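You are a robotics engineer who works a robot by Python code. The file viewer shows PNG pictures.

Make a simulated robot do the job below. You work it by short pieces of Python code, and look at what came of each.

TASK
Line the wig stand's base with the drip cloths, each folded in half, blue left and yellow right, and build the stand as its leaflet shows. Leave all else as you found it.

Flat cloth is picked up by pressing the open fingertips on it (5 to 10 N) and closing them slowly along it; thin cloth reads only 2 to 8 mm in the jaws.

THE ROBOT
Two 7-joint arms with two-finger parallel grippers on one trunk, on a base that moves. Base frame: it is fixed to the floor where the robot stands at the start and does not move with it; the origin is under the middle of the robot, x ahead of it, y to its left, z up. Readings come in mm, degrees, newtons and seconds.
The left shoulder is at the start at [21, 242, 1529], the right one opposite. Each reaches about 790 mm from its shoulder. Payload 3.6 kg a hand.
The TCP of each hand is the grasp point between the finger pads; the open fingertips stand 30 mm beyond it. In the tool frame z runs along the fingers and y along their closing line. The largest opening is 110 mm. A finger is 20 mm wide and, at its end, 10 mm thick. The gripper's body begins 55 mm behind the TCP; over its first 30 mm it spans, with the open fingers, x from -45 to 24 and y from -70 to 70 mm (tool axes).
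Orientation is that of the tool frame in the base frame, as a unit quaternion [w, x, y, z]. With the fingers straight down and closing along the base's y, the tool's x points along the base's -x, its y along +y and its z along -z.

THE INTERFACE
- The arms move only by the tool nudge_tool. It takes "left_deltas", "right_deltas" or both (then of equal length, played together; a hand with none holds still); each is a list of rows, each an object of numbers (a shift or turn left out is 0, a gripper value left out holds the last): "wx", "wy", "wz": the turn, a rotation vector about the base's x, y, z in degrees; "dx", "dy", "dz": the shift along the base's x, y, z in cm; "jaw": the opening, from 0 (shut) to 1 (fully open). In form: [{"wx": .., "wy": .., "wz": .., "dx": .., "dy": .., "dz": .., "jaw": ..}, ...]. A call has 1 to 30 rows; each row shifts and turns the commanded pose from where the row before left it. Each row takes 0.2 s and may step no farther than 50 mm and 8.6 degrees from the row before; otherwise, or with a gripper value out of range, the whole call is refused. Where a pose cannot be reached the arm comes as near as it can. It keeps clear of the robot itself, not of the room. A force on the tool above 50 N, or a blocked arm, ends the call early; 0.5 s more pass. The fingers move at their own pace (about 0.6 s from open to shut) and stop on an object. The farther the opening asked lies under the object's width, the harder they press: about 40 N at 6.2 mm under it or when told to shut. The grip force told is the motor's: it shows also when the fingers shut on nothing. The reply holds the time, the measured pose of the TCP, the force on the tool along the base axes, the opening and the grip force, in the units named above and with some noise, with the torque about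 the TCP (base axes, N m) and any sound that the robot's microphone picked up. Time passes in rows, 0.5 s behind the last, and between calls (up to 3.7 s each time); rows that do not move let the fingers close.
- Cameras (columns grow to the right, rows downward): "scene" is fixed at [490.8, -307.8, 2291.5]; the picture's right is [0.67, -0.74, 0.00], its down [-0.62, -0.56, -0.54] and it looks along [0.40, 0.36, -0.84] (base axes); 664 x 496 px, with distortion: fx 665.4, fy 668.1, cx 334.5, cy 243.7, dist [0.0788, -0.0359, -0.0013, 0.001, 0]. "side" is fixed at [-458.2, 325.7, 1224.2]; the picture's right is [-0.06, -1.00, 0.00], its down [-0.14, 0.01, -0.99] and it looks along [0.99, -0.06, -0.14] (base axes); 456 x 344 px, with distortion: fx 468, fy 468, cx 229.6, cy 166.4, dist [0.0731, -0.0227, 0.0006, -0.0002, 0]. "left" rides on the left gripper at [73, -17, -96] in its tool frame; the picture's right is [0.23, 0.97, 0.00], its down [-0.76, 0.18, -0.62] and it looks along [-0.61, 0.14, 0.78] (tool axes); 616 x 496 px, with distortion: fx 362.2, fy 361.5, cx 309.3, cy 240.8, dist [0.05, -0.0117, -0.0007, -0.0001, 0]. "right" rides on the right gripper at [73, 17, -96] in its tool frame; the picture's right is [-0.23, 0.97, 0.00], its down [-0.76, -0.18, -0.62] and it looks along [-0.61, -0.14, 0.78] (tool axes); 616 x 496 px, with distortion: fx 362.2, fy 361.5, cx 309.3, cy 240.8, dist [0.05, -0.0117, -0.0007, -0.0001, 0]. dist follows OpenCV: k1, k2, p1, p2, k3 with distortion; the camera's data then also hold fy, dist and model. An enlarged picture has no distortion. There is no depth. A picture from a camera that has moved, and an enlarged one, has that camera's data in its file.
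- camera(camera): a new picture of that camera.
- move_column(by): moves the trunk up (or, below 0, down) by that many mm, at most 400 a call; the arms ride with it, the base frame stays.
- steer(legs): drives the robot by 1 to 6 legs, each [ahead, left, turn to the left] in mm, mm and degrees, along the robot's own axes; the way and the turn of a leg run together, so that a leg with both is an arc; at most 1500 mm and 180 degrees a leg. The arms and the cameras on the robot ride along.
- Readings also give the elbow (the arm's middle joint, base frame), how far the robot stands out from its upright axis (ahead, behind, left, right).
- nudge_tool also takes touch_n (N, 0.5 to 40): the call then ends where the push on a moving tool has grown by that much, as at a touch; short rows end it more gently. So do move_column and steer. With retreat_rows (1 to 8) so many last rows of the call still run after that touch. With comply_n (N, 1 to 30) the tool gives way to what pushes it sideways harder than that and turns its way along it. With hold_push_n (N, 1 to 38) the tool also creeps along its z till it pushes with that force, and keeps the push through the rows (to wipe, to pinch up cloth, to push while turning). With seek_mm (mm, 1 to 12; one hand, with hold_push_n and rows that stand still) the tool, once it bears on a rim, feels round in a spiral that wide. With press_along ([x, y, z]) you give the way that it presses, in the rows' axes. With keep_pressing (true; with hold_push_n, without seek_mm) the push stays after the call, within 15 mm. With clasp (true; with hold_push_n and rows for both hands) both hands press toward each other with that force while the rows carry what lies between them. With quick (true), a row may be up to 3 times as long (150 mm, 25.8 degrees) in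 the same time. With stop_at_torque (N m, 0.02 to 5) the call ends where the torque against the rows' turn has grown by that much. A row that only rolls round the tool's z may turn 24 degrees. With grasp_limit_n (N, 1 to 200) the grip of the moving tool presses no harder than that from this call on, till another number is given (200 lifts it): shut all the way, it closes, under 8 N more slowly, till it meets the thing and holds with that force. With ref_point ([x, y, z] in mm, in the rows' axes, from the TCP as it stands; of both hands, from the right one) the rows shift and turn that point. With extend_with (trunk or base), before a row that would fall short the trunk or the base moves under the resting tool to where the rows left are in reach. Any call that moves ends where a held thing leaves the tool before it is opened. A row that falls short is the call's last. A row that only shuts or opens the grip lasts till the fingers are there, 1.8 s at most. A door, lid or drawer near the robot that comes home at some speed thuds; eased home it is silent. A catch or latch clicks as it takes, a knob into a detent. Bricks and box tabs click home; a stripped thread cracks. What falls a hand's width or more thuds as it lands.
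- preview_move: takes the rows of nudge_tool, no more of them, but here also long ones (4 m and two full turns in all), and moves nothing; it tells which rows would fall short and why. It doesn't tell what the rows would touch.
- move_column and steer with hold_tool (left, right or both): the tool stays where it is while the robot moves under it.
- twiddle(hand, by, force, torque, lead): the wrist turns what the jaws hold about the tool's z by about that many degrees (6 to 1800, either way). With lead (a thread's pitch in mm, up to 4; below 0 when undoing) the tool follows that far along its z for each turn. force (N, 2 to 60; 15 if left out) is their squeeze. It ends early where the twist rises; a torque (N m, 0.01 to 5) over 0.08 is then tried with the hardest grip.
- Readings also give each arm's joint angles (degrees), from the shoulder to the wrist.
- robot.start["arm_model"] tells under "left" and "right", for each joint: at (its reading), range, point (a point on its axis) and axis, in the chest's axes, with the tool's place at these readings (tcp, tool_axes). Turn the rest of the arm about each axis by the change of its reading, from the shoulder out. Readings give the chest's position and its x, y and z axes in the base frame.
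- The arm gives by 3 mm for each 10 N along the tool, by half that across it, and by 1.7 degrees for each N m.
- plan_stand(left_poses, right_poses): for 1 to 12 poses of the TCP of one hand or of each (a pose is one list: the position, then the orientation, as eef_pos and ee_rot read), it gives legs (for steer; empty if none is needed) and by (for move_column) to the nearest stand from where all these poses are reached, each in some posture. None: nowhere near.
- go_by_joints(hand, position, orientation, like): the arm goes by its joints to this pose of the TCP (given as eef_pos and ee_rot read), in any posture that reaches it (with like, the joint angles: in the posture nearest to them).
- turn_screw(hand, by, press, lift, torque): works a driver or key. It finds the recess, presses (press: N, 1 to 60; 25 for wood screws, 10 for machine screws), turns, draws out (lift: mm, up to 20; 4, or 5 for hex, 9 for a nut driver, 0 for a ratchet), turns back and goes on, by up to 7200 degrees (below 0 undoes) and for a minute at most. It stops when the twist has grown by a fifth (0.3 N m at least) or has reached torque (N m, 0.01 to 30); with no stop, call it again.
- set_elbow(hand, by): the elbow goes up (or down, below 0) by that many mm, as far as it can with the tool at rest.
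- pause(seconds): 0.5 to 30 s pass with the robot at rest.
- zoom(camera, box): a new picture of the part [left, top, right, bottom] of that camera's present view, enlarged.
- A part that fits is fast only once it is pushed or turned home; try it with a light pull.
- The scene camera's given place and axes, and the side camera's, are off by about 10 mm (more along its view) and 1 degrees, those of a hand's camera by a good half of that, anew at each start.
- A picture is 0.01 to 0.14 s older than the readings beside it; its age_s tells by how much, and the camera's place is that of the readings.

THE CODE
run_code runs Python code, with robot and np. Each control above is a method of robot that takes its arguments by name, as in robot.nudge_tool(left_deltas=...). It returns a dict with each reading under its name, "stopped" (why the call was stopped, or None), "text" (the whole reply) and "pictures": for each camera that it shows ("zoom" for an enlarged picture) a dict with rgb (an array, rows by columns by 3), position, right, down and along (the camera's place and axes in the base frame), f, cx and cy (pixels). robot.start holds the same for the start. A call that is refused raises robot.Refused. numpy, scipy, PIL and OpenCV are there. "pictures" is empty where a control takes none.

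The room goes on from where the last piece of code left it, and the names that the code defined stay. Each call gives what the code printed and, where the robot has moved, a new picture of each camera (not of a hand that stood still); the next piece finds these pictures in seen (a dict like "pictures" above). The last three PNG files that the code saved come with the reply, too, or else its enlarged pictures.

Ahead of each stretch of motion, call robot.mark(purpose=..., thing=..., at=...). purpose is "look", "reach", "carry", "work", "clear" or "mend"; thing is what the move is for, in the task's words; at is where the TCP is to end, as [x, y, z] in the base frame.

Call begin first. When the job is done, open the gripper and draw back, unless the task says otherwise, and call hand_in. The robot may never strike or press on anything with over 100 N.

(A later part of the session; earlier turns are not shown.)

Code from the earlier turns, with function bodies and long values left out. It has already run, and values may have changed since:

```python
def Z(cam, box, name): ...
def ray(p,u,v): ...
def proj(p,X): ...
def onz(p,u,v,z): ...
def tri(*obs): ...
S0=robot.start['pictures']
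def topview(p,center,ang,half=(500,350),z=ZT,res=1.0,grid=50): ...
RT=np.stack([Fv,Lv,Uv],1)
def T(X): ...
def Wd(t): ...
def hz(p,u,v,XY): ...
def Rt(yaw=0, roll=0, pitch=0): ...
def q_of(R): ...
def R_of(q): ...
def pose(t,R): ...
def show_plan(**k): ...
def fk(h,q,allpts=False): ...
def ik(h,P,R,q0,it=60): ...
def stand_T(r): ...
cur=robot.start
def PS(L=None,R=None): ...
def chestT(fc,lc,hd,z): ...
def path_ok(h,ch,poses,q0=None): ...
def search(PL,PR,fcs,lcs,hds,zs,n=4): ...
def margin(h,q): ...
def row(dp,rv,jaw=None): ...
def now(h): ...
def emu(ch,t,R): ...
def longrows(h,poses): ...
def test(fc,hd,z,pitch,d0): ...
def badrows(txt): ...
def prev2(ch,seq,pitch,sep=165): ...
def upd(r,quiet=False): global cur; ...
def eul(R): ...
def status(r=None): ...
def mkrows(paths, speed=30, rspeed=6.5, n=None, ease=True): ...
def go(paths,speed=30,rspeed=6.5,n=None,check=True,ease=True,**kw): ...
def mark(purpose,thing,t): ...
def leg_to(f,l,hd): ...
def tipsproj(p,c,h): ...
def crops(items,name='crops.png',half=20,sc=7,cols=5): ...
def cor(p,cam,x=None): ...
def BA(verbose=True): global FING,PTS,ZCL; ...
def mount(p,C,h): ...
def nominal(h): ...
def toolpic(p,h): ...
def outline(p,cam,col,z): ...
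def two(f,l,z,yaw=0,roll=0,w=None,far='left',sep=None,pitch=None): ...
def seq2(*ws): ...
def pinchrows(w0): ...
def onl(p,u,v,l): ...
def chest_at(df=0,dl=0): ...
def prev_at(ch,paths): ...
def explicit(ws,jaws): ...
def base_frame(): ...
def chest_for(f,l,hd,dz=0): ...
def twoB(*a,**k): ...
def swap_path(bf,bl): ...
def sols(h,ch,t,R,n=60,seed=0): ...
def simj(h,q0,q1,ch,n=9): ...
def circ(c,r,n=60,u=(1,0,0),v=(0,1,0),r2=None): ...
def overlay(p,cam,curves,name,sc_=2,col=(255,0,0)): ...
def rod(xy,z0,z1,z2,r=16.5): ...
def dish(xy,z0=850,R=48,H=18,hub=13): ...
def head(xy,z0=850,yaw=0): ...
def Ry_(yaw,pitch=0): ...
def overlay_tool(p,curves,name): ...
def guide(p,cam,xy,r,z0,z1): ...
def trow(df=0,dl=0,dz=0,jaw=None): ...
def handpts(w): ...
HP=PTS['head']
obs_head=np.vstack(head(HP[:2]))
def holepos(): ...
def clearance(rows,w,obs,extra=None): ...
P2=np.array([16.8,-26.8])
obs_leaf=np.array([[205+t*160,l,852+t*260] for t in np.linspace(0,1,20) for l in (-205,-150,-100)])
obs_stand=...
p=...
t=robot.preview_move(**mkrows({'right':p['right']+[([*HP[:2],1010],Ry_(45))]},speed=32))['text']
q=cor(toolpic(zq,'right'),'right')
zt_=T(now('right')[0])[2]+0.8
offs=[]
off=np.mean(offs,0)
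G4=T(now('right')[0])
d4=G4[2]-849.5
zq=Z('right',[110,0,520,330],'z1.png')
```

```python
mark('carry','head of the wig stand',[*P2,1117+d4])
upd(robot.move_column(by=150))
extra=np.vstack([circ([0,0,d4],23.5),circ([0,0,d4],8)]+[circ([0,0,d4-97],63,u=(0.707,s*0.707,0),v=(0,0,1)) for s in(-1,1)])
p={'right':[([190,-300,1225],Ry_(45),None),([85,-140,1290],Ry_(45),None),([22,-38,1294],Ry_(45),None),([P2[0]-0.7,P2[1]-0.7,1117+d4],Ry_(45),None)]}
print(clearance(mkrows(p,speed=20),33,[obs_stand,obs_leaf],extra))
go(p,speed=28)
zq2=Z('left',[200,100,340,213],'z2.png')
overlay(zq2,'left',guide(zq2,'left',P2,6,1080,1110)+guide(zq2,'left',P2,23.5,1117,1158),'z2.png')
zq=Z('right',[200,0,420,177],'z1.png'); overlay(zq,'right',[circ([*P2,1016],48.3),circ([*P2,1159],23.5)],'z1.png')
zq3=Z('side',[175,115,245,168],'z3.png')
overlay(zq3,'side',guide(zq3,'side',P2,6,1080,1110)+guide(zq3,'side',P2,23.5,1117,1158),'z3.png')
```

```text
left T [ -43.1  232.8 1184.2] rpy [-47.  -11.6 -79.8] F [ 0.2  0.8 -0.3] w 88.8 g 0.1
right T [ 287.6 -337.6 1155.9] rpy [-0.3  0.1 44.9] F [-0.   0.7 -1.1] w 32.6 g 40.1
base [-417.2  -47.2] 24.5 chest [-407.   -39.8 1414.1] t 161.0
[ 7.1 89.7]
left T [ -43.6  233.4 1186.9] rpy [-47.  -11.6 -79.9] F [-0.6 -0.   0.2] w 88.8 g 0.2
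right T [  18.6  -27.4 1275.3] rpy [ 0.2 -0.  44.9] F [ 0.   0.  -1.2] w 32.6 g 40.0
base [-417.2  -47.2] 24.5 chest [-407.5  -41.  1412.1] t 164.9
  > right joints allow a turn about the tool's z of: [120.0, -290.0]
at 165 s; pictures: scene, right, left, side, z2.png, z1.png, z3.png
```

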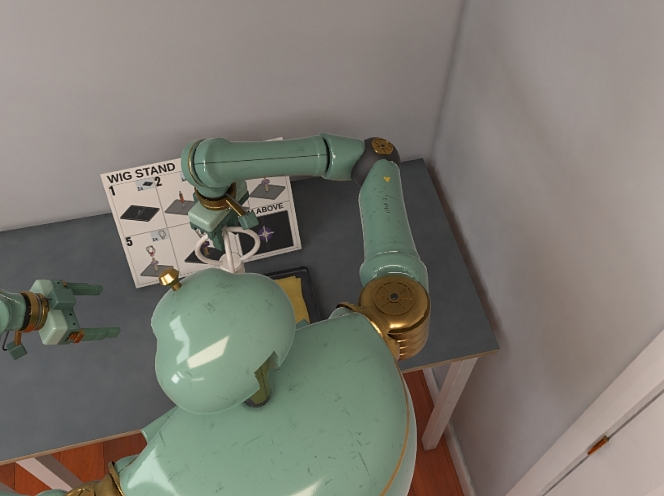

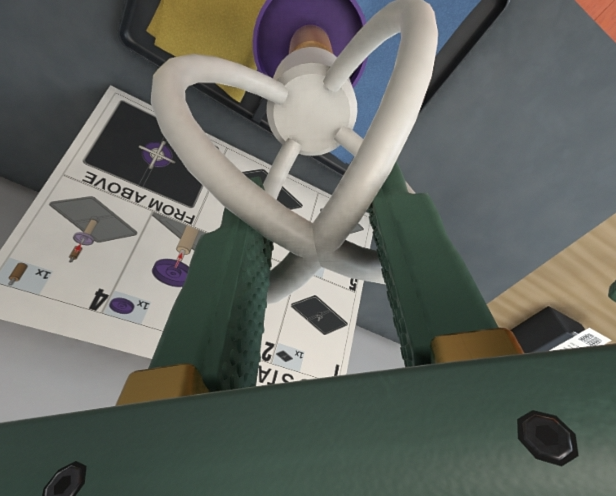

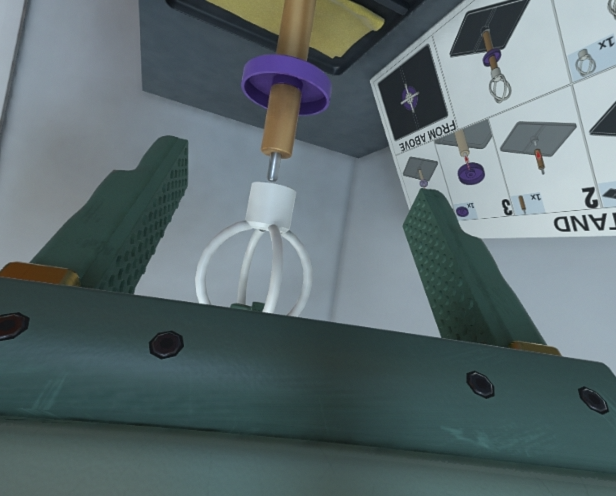

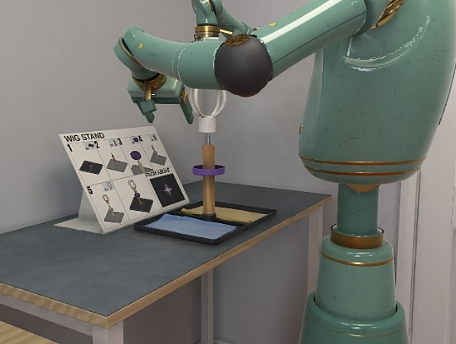

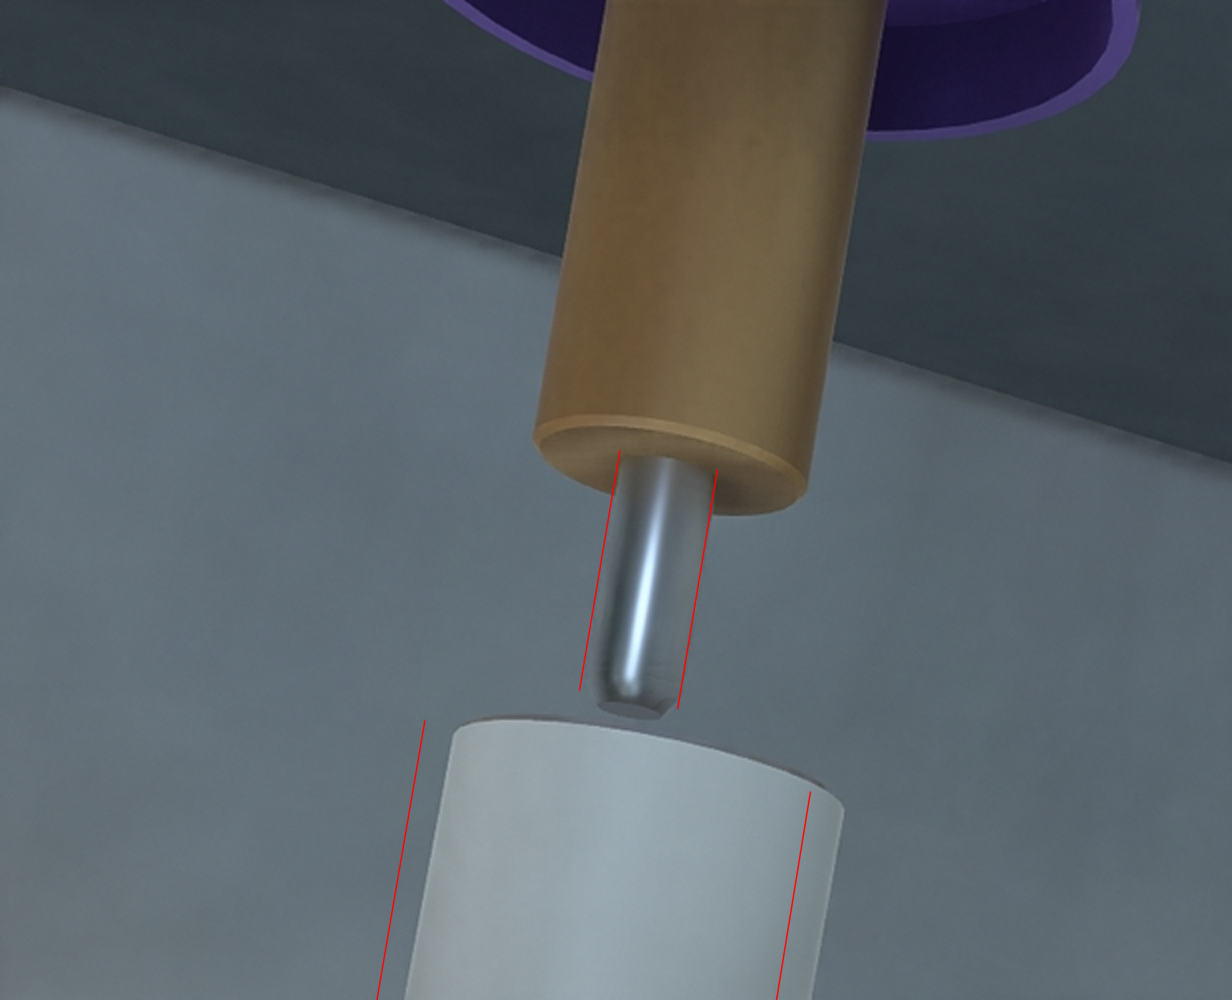

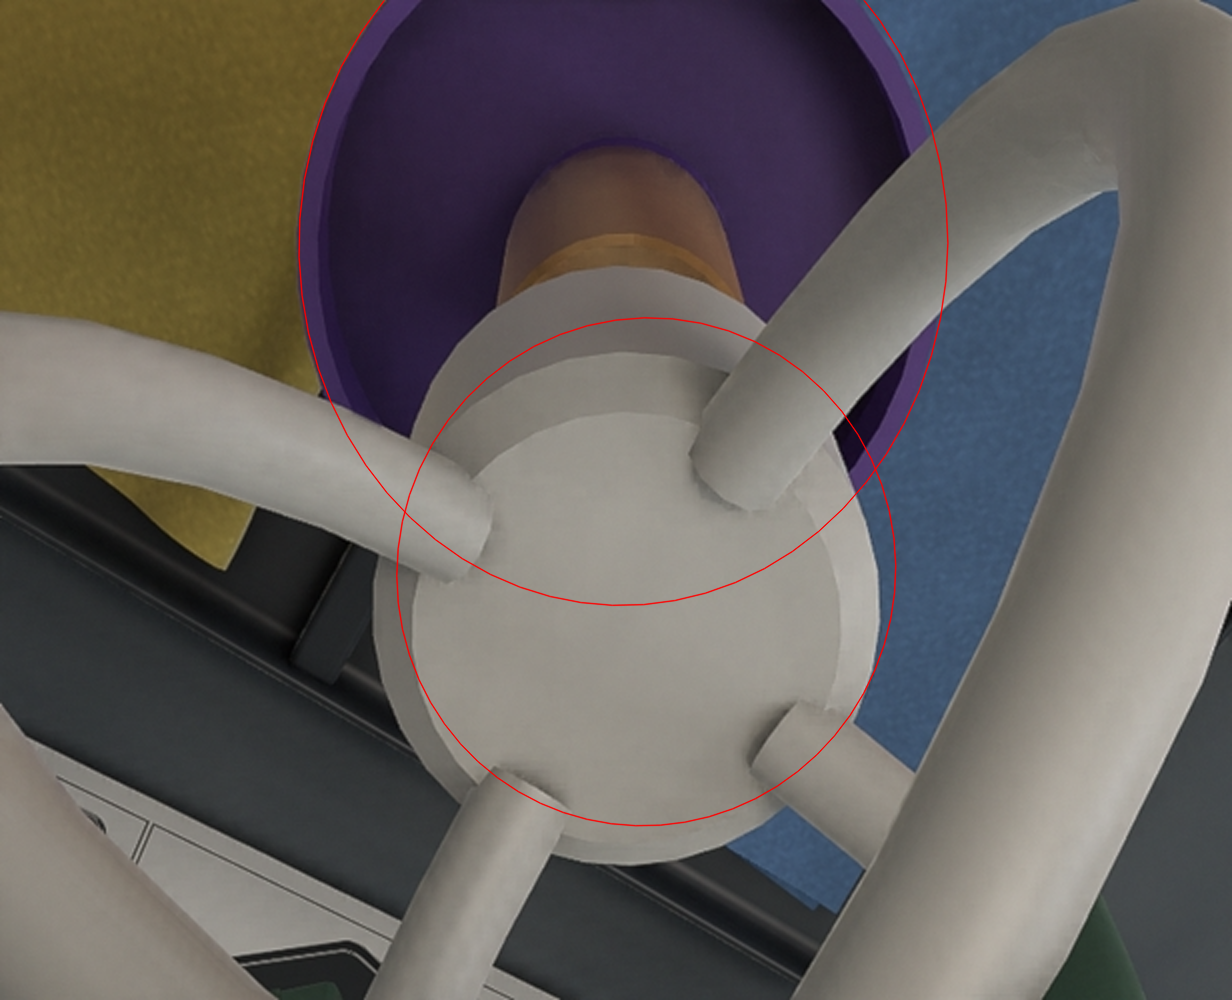

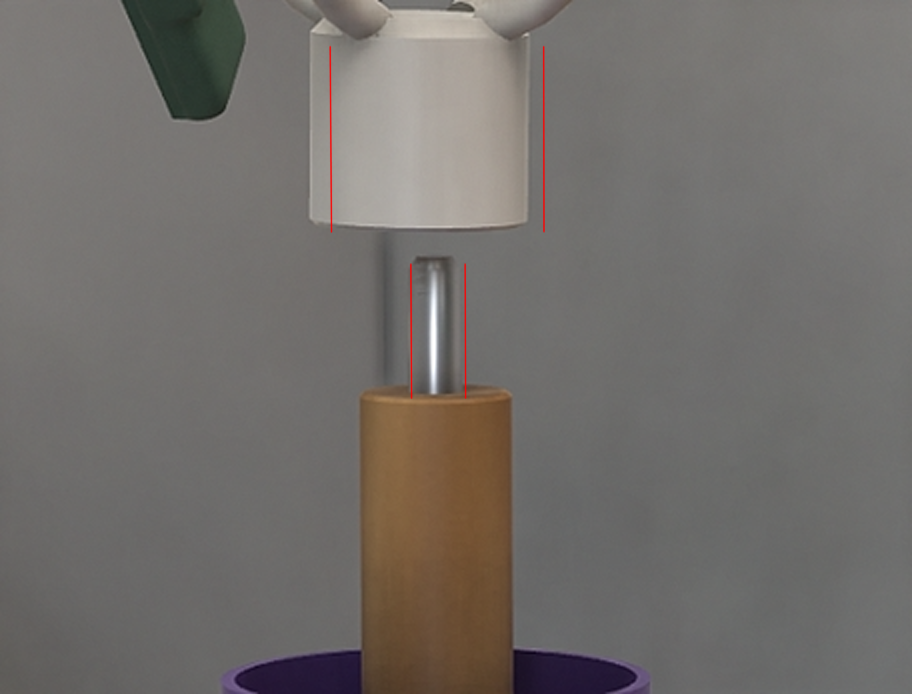

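```python
mark('carry','head of the wig stand',[15,-28.5,1238])
upd(robot.nudge_tool(right_deltas=[trow(-3.4,-1.2,-1),trow(dz=-3),trow(dz=-3),trow(dz=-3)]+[trow(dz=-5)]*5+[trow(dz=-2.5)]*4,touch_n=4))
z_=T(now('right')[0])[2]; print('bottom',z_-d4)
if z_-d4<1084:
    mark('work','head of the wig stand',[15,-28.5,1237])
    upd(robot.nudge_tool(right_deltas=[trow()]*4,hold_push_n=18))
zq3=Z('side',[175,115,245,168],'z3.png'); zq2=Z('left',[200,100,340,213],'z2.png')
```

```text
STOPPED: stopped in row 12 (right hand): the force on the tool changed by as much as was asked; the commanded pose now lies on the row's line, as far along as the tool got
left T [ -43.8  233.6 1186.9] rpy [-47.  -11.6 -79.9] F [-0.7  1.1 -0.5] w 88.8 g 0.1
right T [  13.5  -28.5 1238.3] rpy [ 0.2 -0.  44.9] F [ 0.2 -1.5 -0.7] w 32.3 g 39.9
base [-417.2  -47.2] 24.5 chest [-407.9  -40.8 1412.1] t 167.8
  > right joints allow a turn about the tool's z of: [120.0, -290.0]
  > stopped in row 12 (right hand): the force on the tool changed by as much as was asked; the commanded pose now lies on the row's line, as far along as the tool got
bottom 1080.5
left T [ -45.2  233.1 1185.5] rpy [-47.  -11.6 -79.9] F [-0.2 -0.3  0.5] w 88.8 g 0.0
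right T [  14.4  -29.  1237.3] rpy [ 0.2 -0.1 44.8] F [ 0.5 -0.2 16.6] w 32.3 g 40.0
base [-417.2  -47.2] 24.5 chest [-409.2  -40.5 1412.9] t 168.7
  > right joints allow a turn about the tool's z of: [120.0, -290.0]
at 169 s; pictures: scene, right, side, z3.png, z2.png
```

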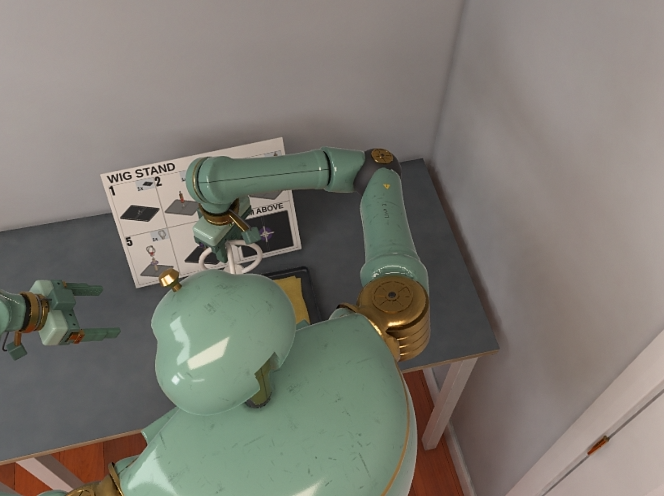

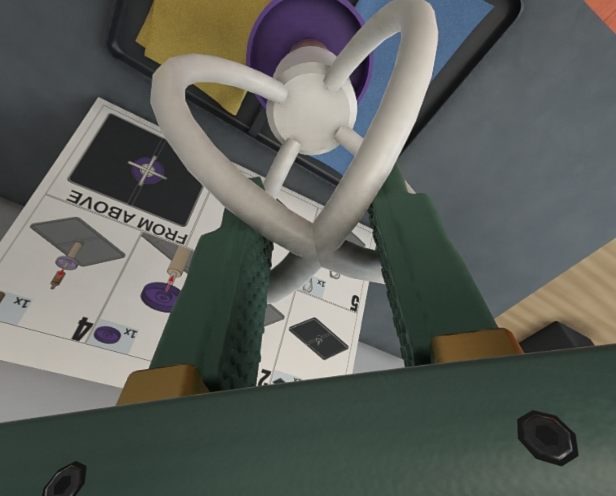

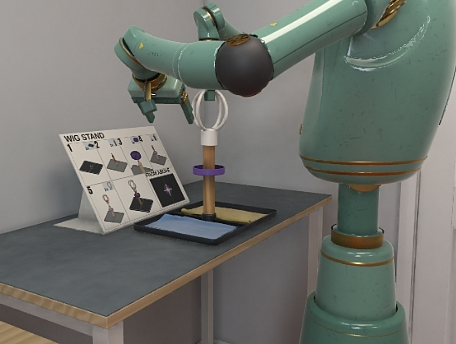

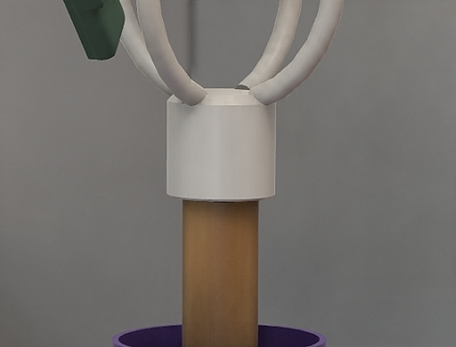

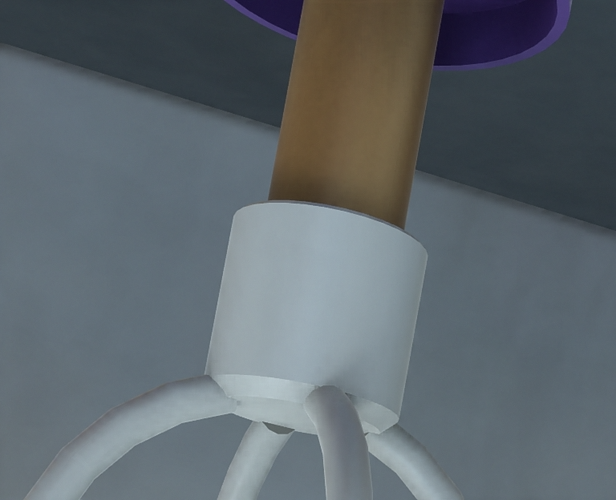

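```python
mark('clear','head of the wig stand',[50,-230,1310])
upd(robot.nudge_tool(right_deltas=[trow(dz=5.5),trow(),trow(jaw=62/110)]),True)
go({'right':[([14.5,-29,1280],Ry_(45),62),([20,-70,1308],Ry_(48),75),([50,-230,1310],Ry_(60),100)]},speed=28)
z1_=Z('side',[120,80,300,255],'z1.png'); z2_=Z('side',[125,190,285,255],'z2.png'); z3_=Z('left',[150,0,450,320],'z3.png')
```

```text
left T [ -45.2  233.4 1186.3] rpy [-47.  -11.6 -79.8] F [-0.4  0.4  0. ] w 88.8 g 0.1
right T [  49.3 -231.  1311.4] rpy [ 0.2 -0.1 60.1] F [-0.5 -1.1  0.4] w 100.1 g 0.0
base [-417.2  -47.2] 24.5 chest [-408.8  -40.3 1413.3] t 172.3
  > right joints allow a turn about the tool's z of: [120.0, -250.0]
at 172 s; pictures: scene, right, side, z1.png, z2.png, z3.png
```

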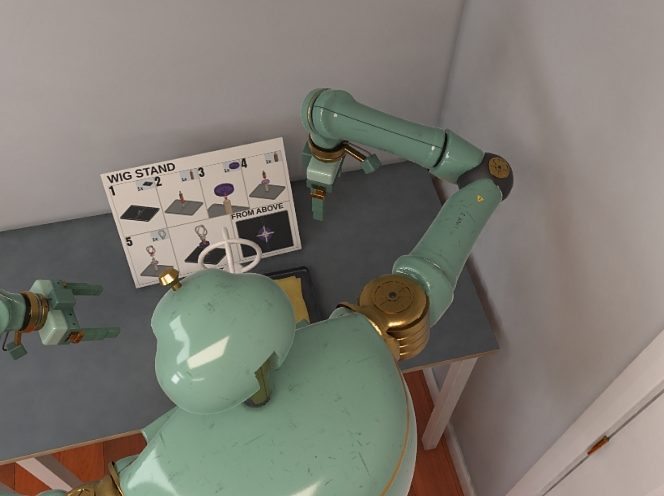

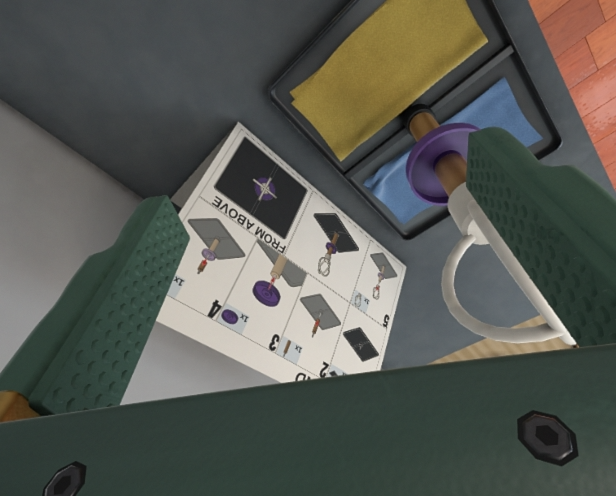

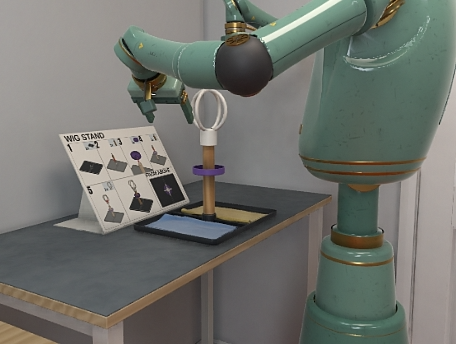

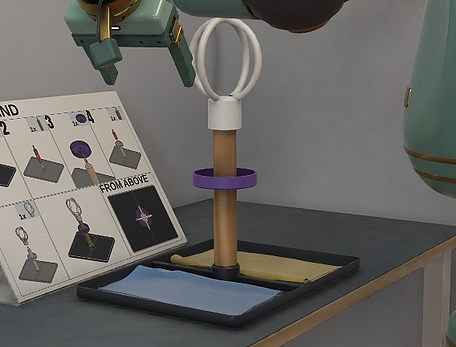

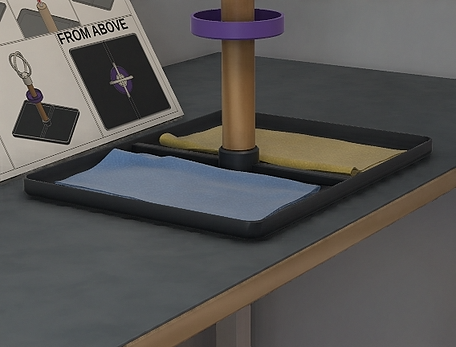

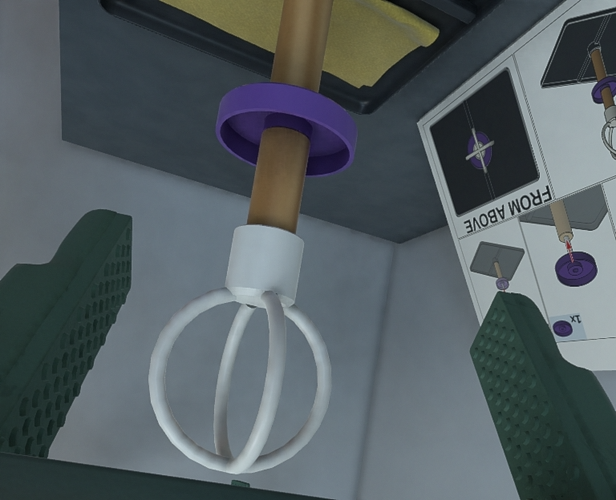

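```python
z1_=Z('right',[260,0,580,258],'z1.png'); z2_=Z('side',[135,200,205,250],'z2.png')
z3_=Z('scene',[180,205,290,287],'z3.png'); overlay(z3_,'scene',head(P2,1080)[2:],'z3.png',1)
q=cor(z2_,'side'); print(proj(q,Wd(np.array([[140,20,z] for z in (854,864,874,884)]))))
print(np.abs(seen['scene']['rgb'][140:215,110:285].astype(int)-S0['scene']['rgb'][140:215,110:285]).mean())
```

```text
[[203.4 134.6]
 [203.  113.6]
 [202.6  92.5]
 [202.2  71.3]]
3.7928888888888888
at 172 s; pictures: z1.png, z2.png, z3.png
```

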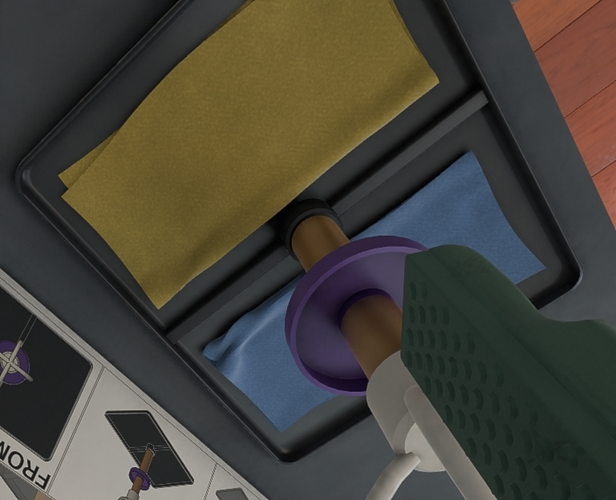

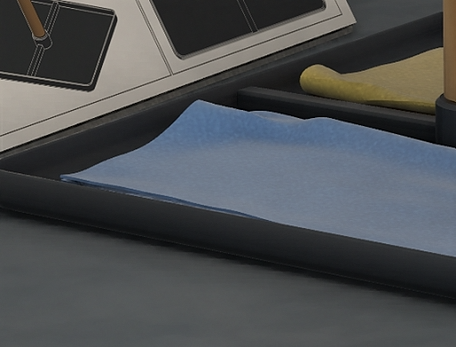

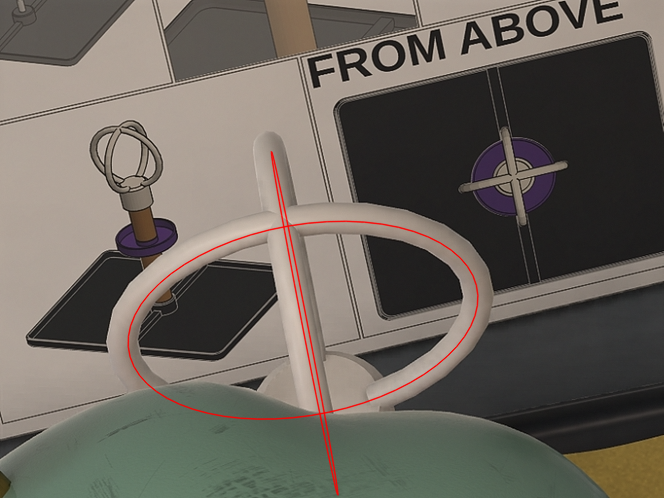

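Request:
hand_in()

```text
Handed in.
```

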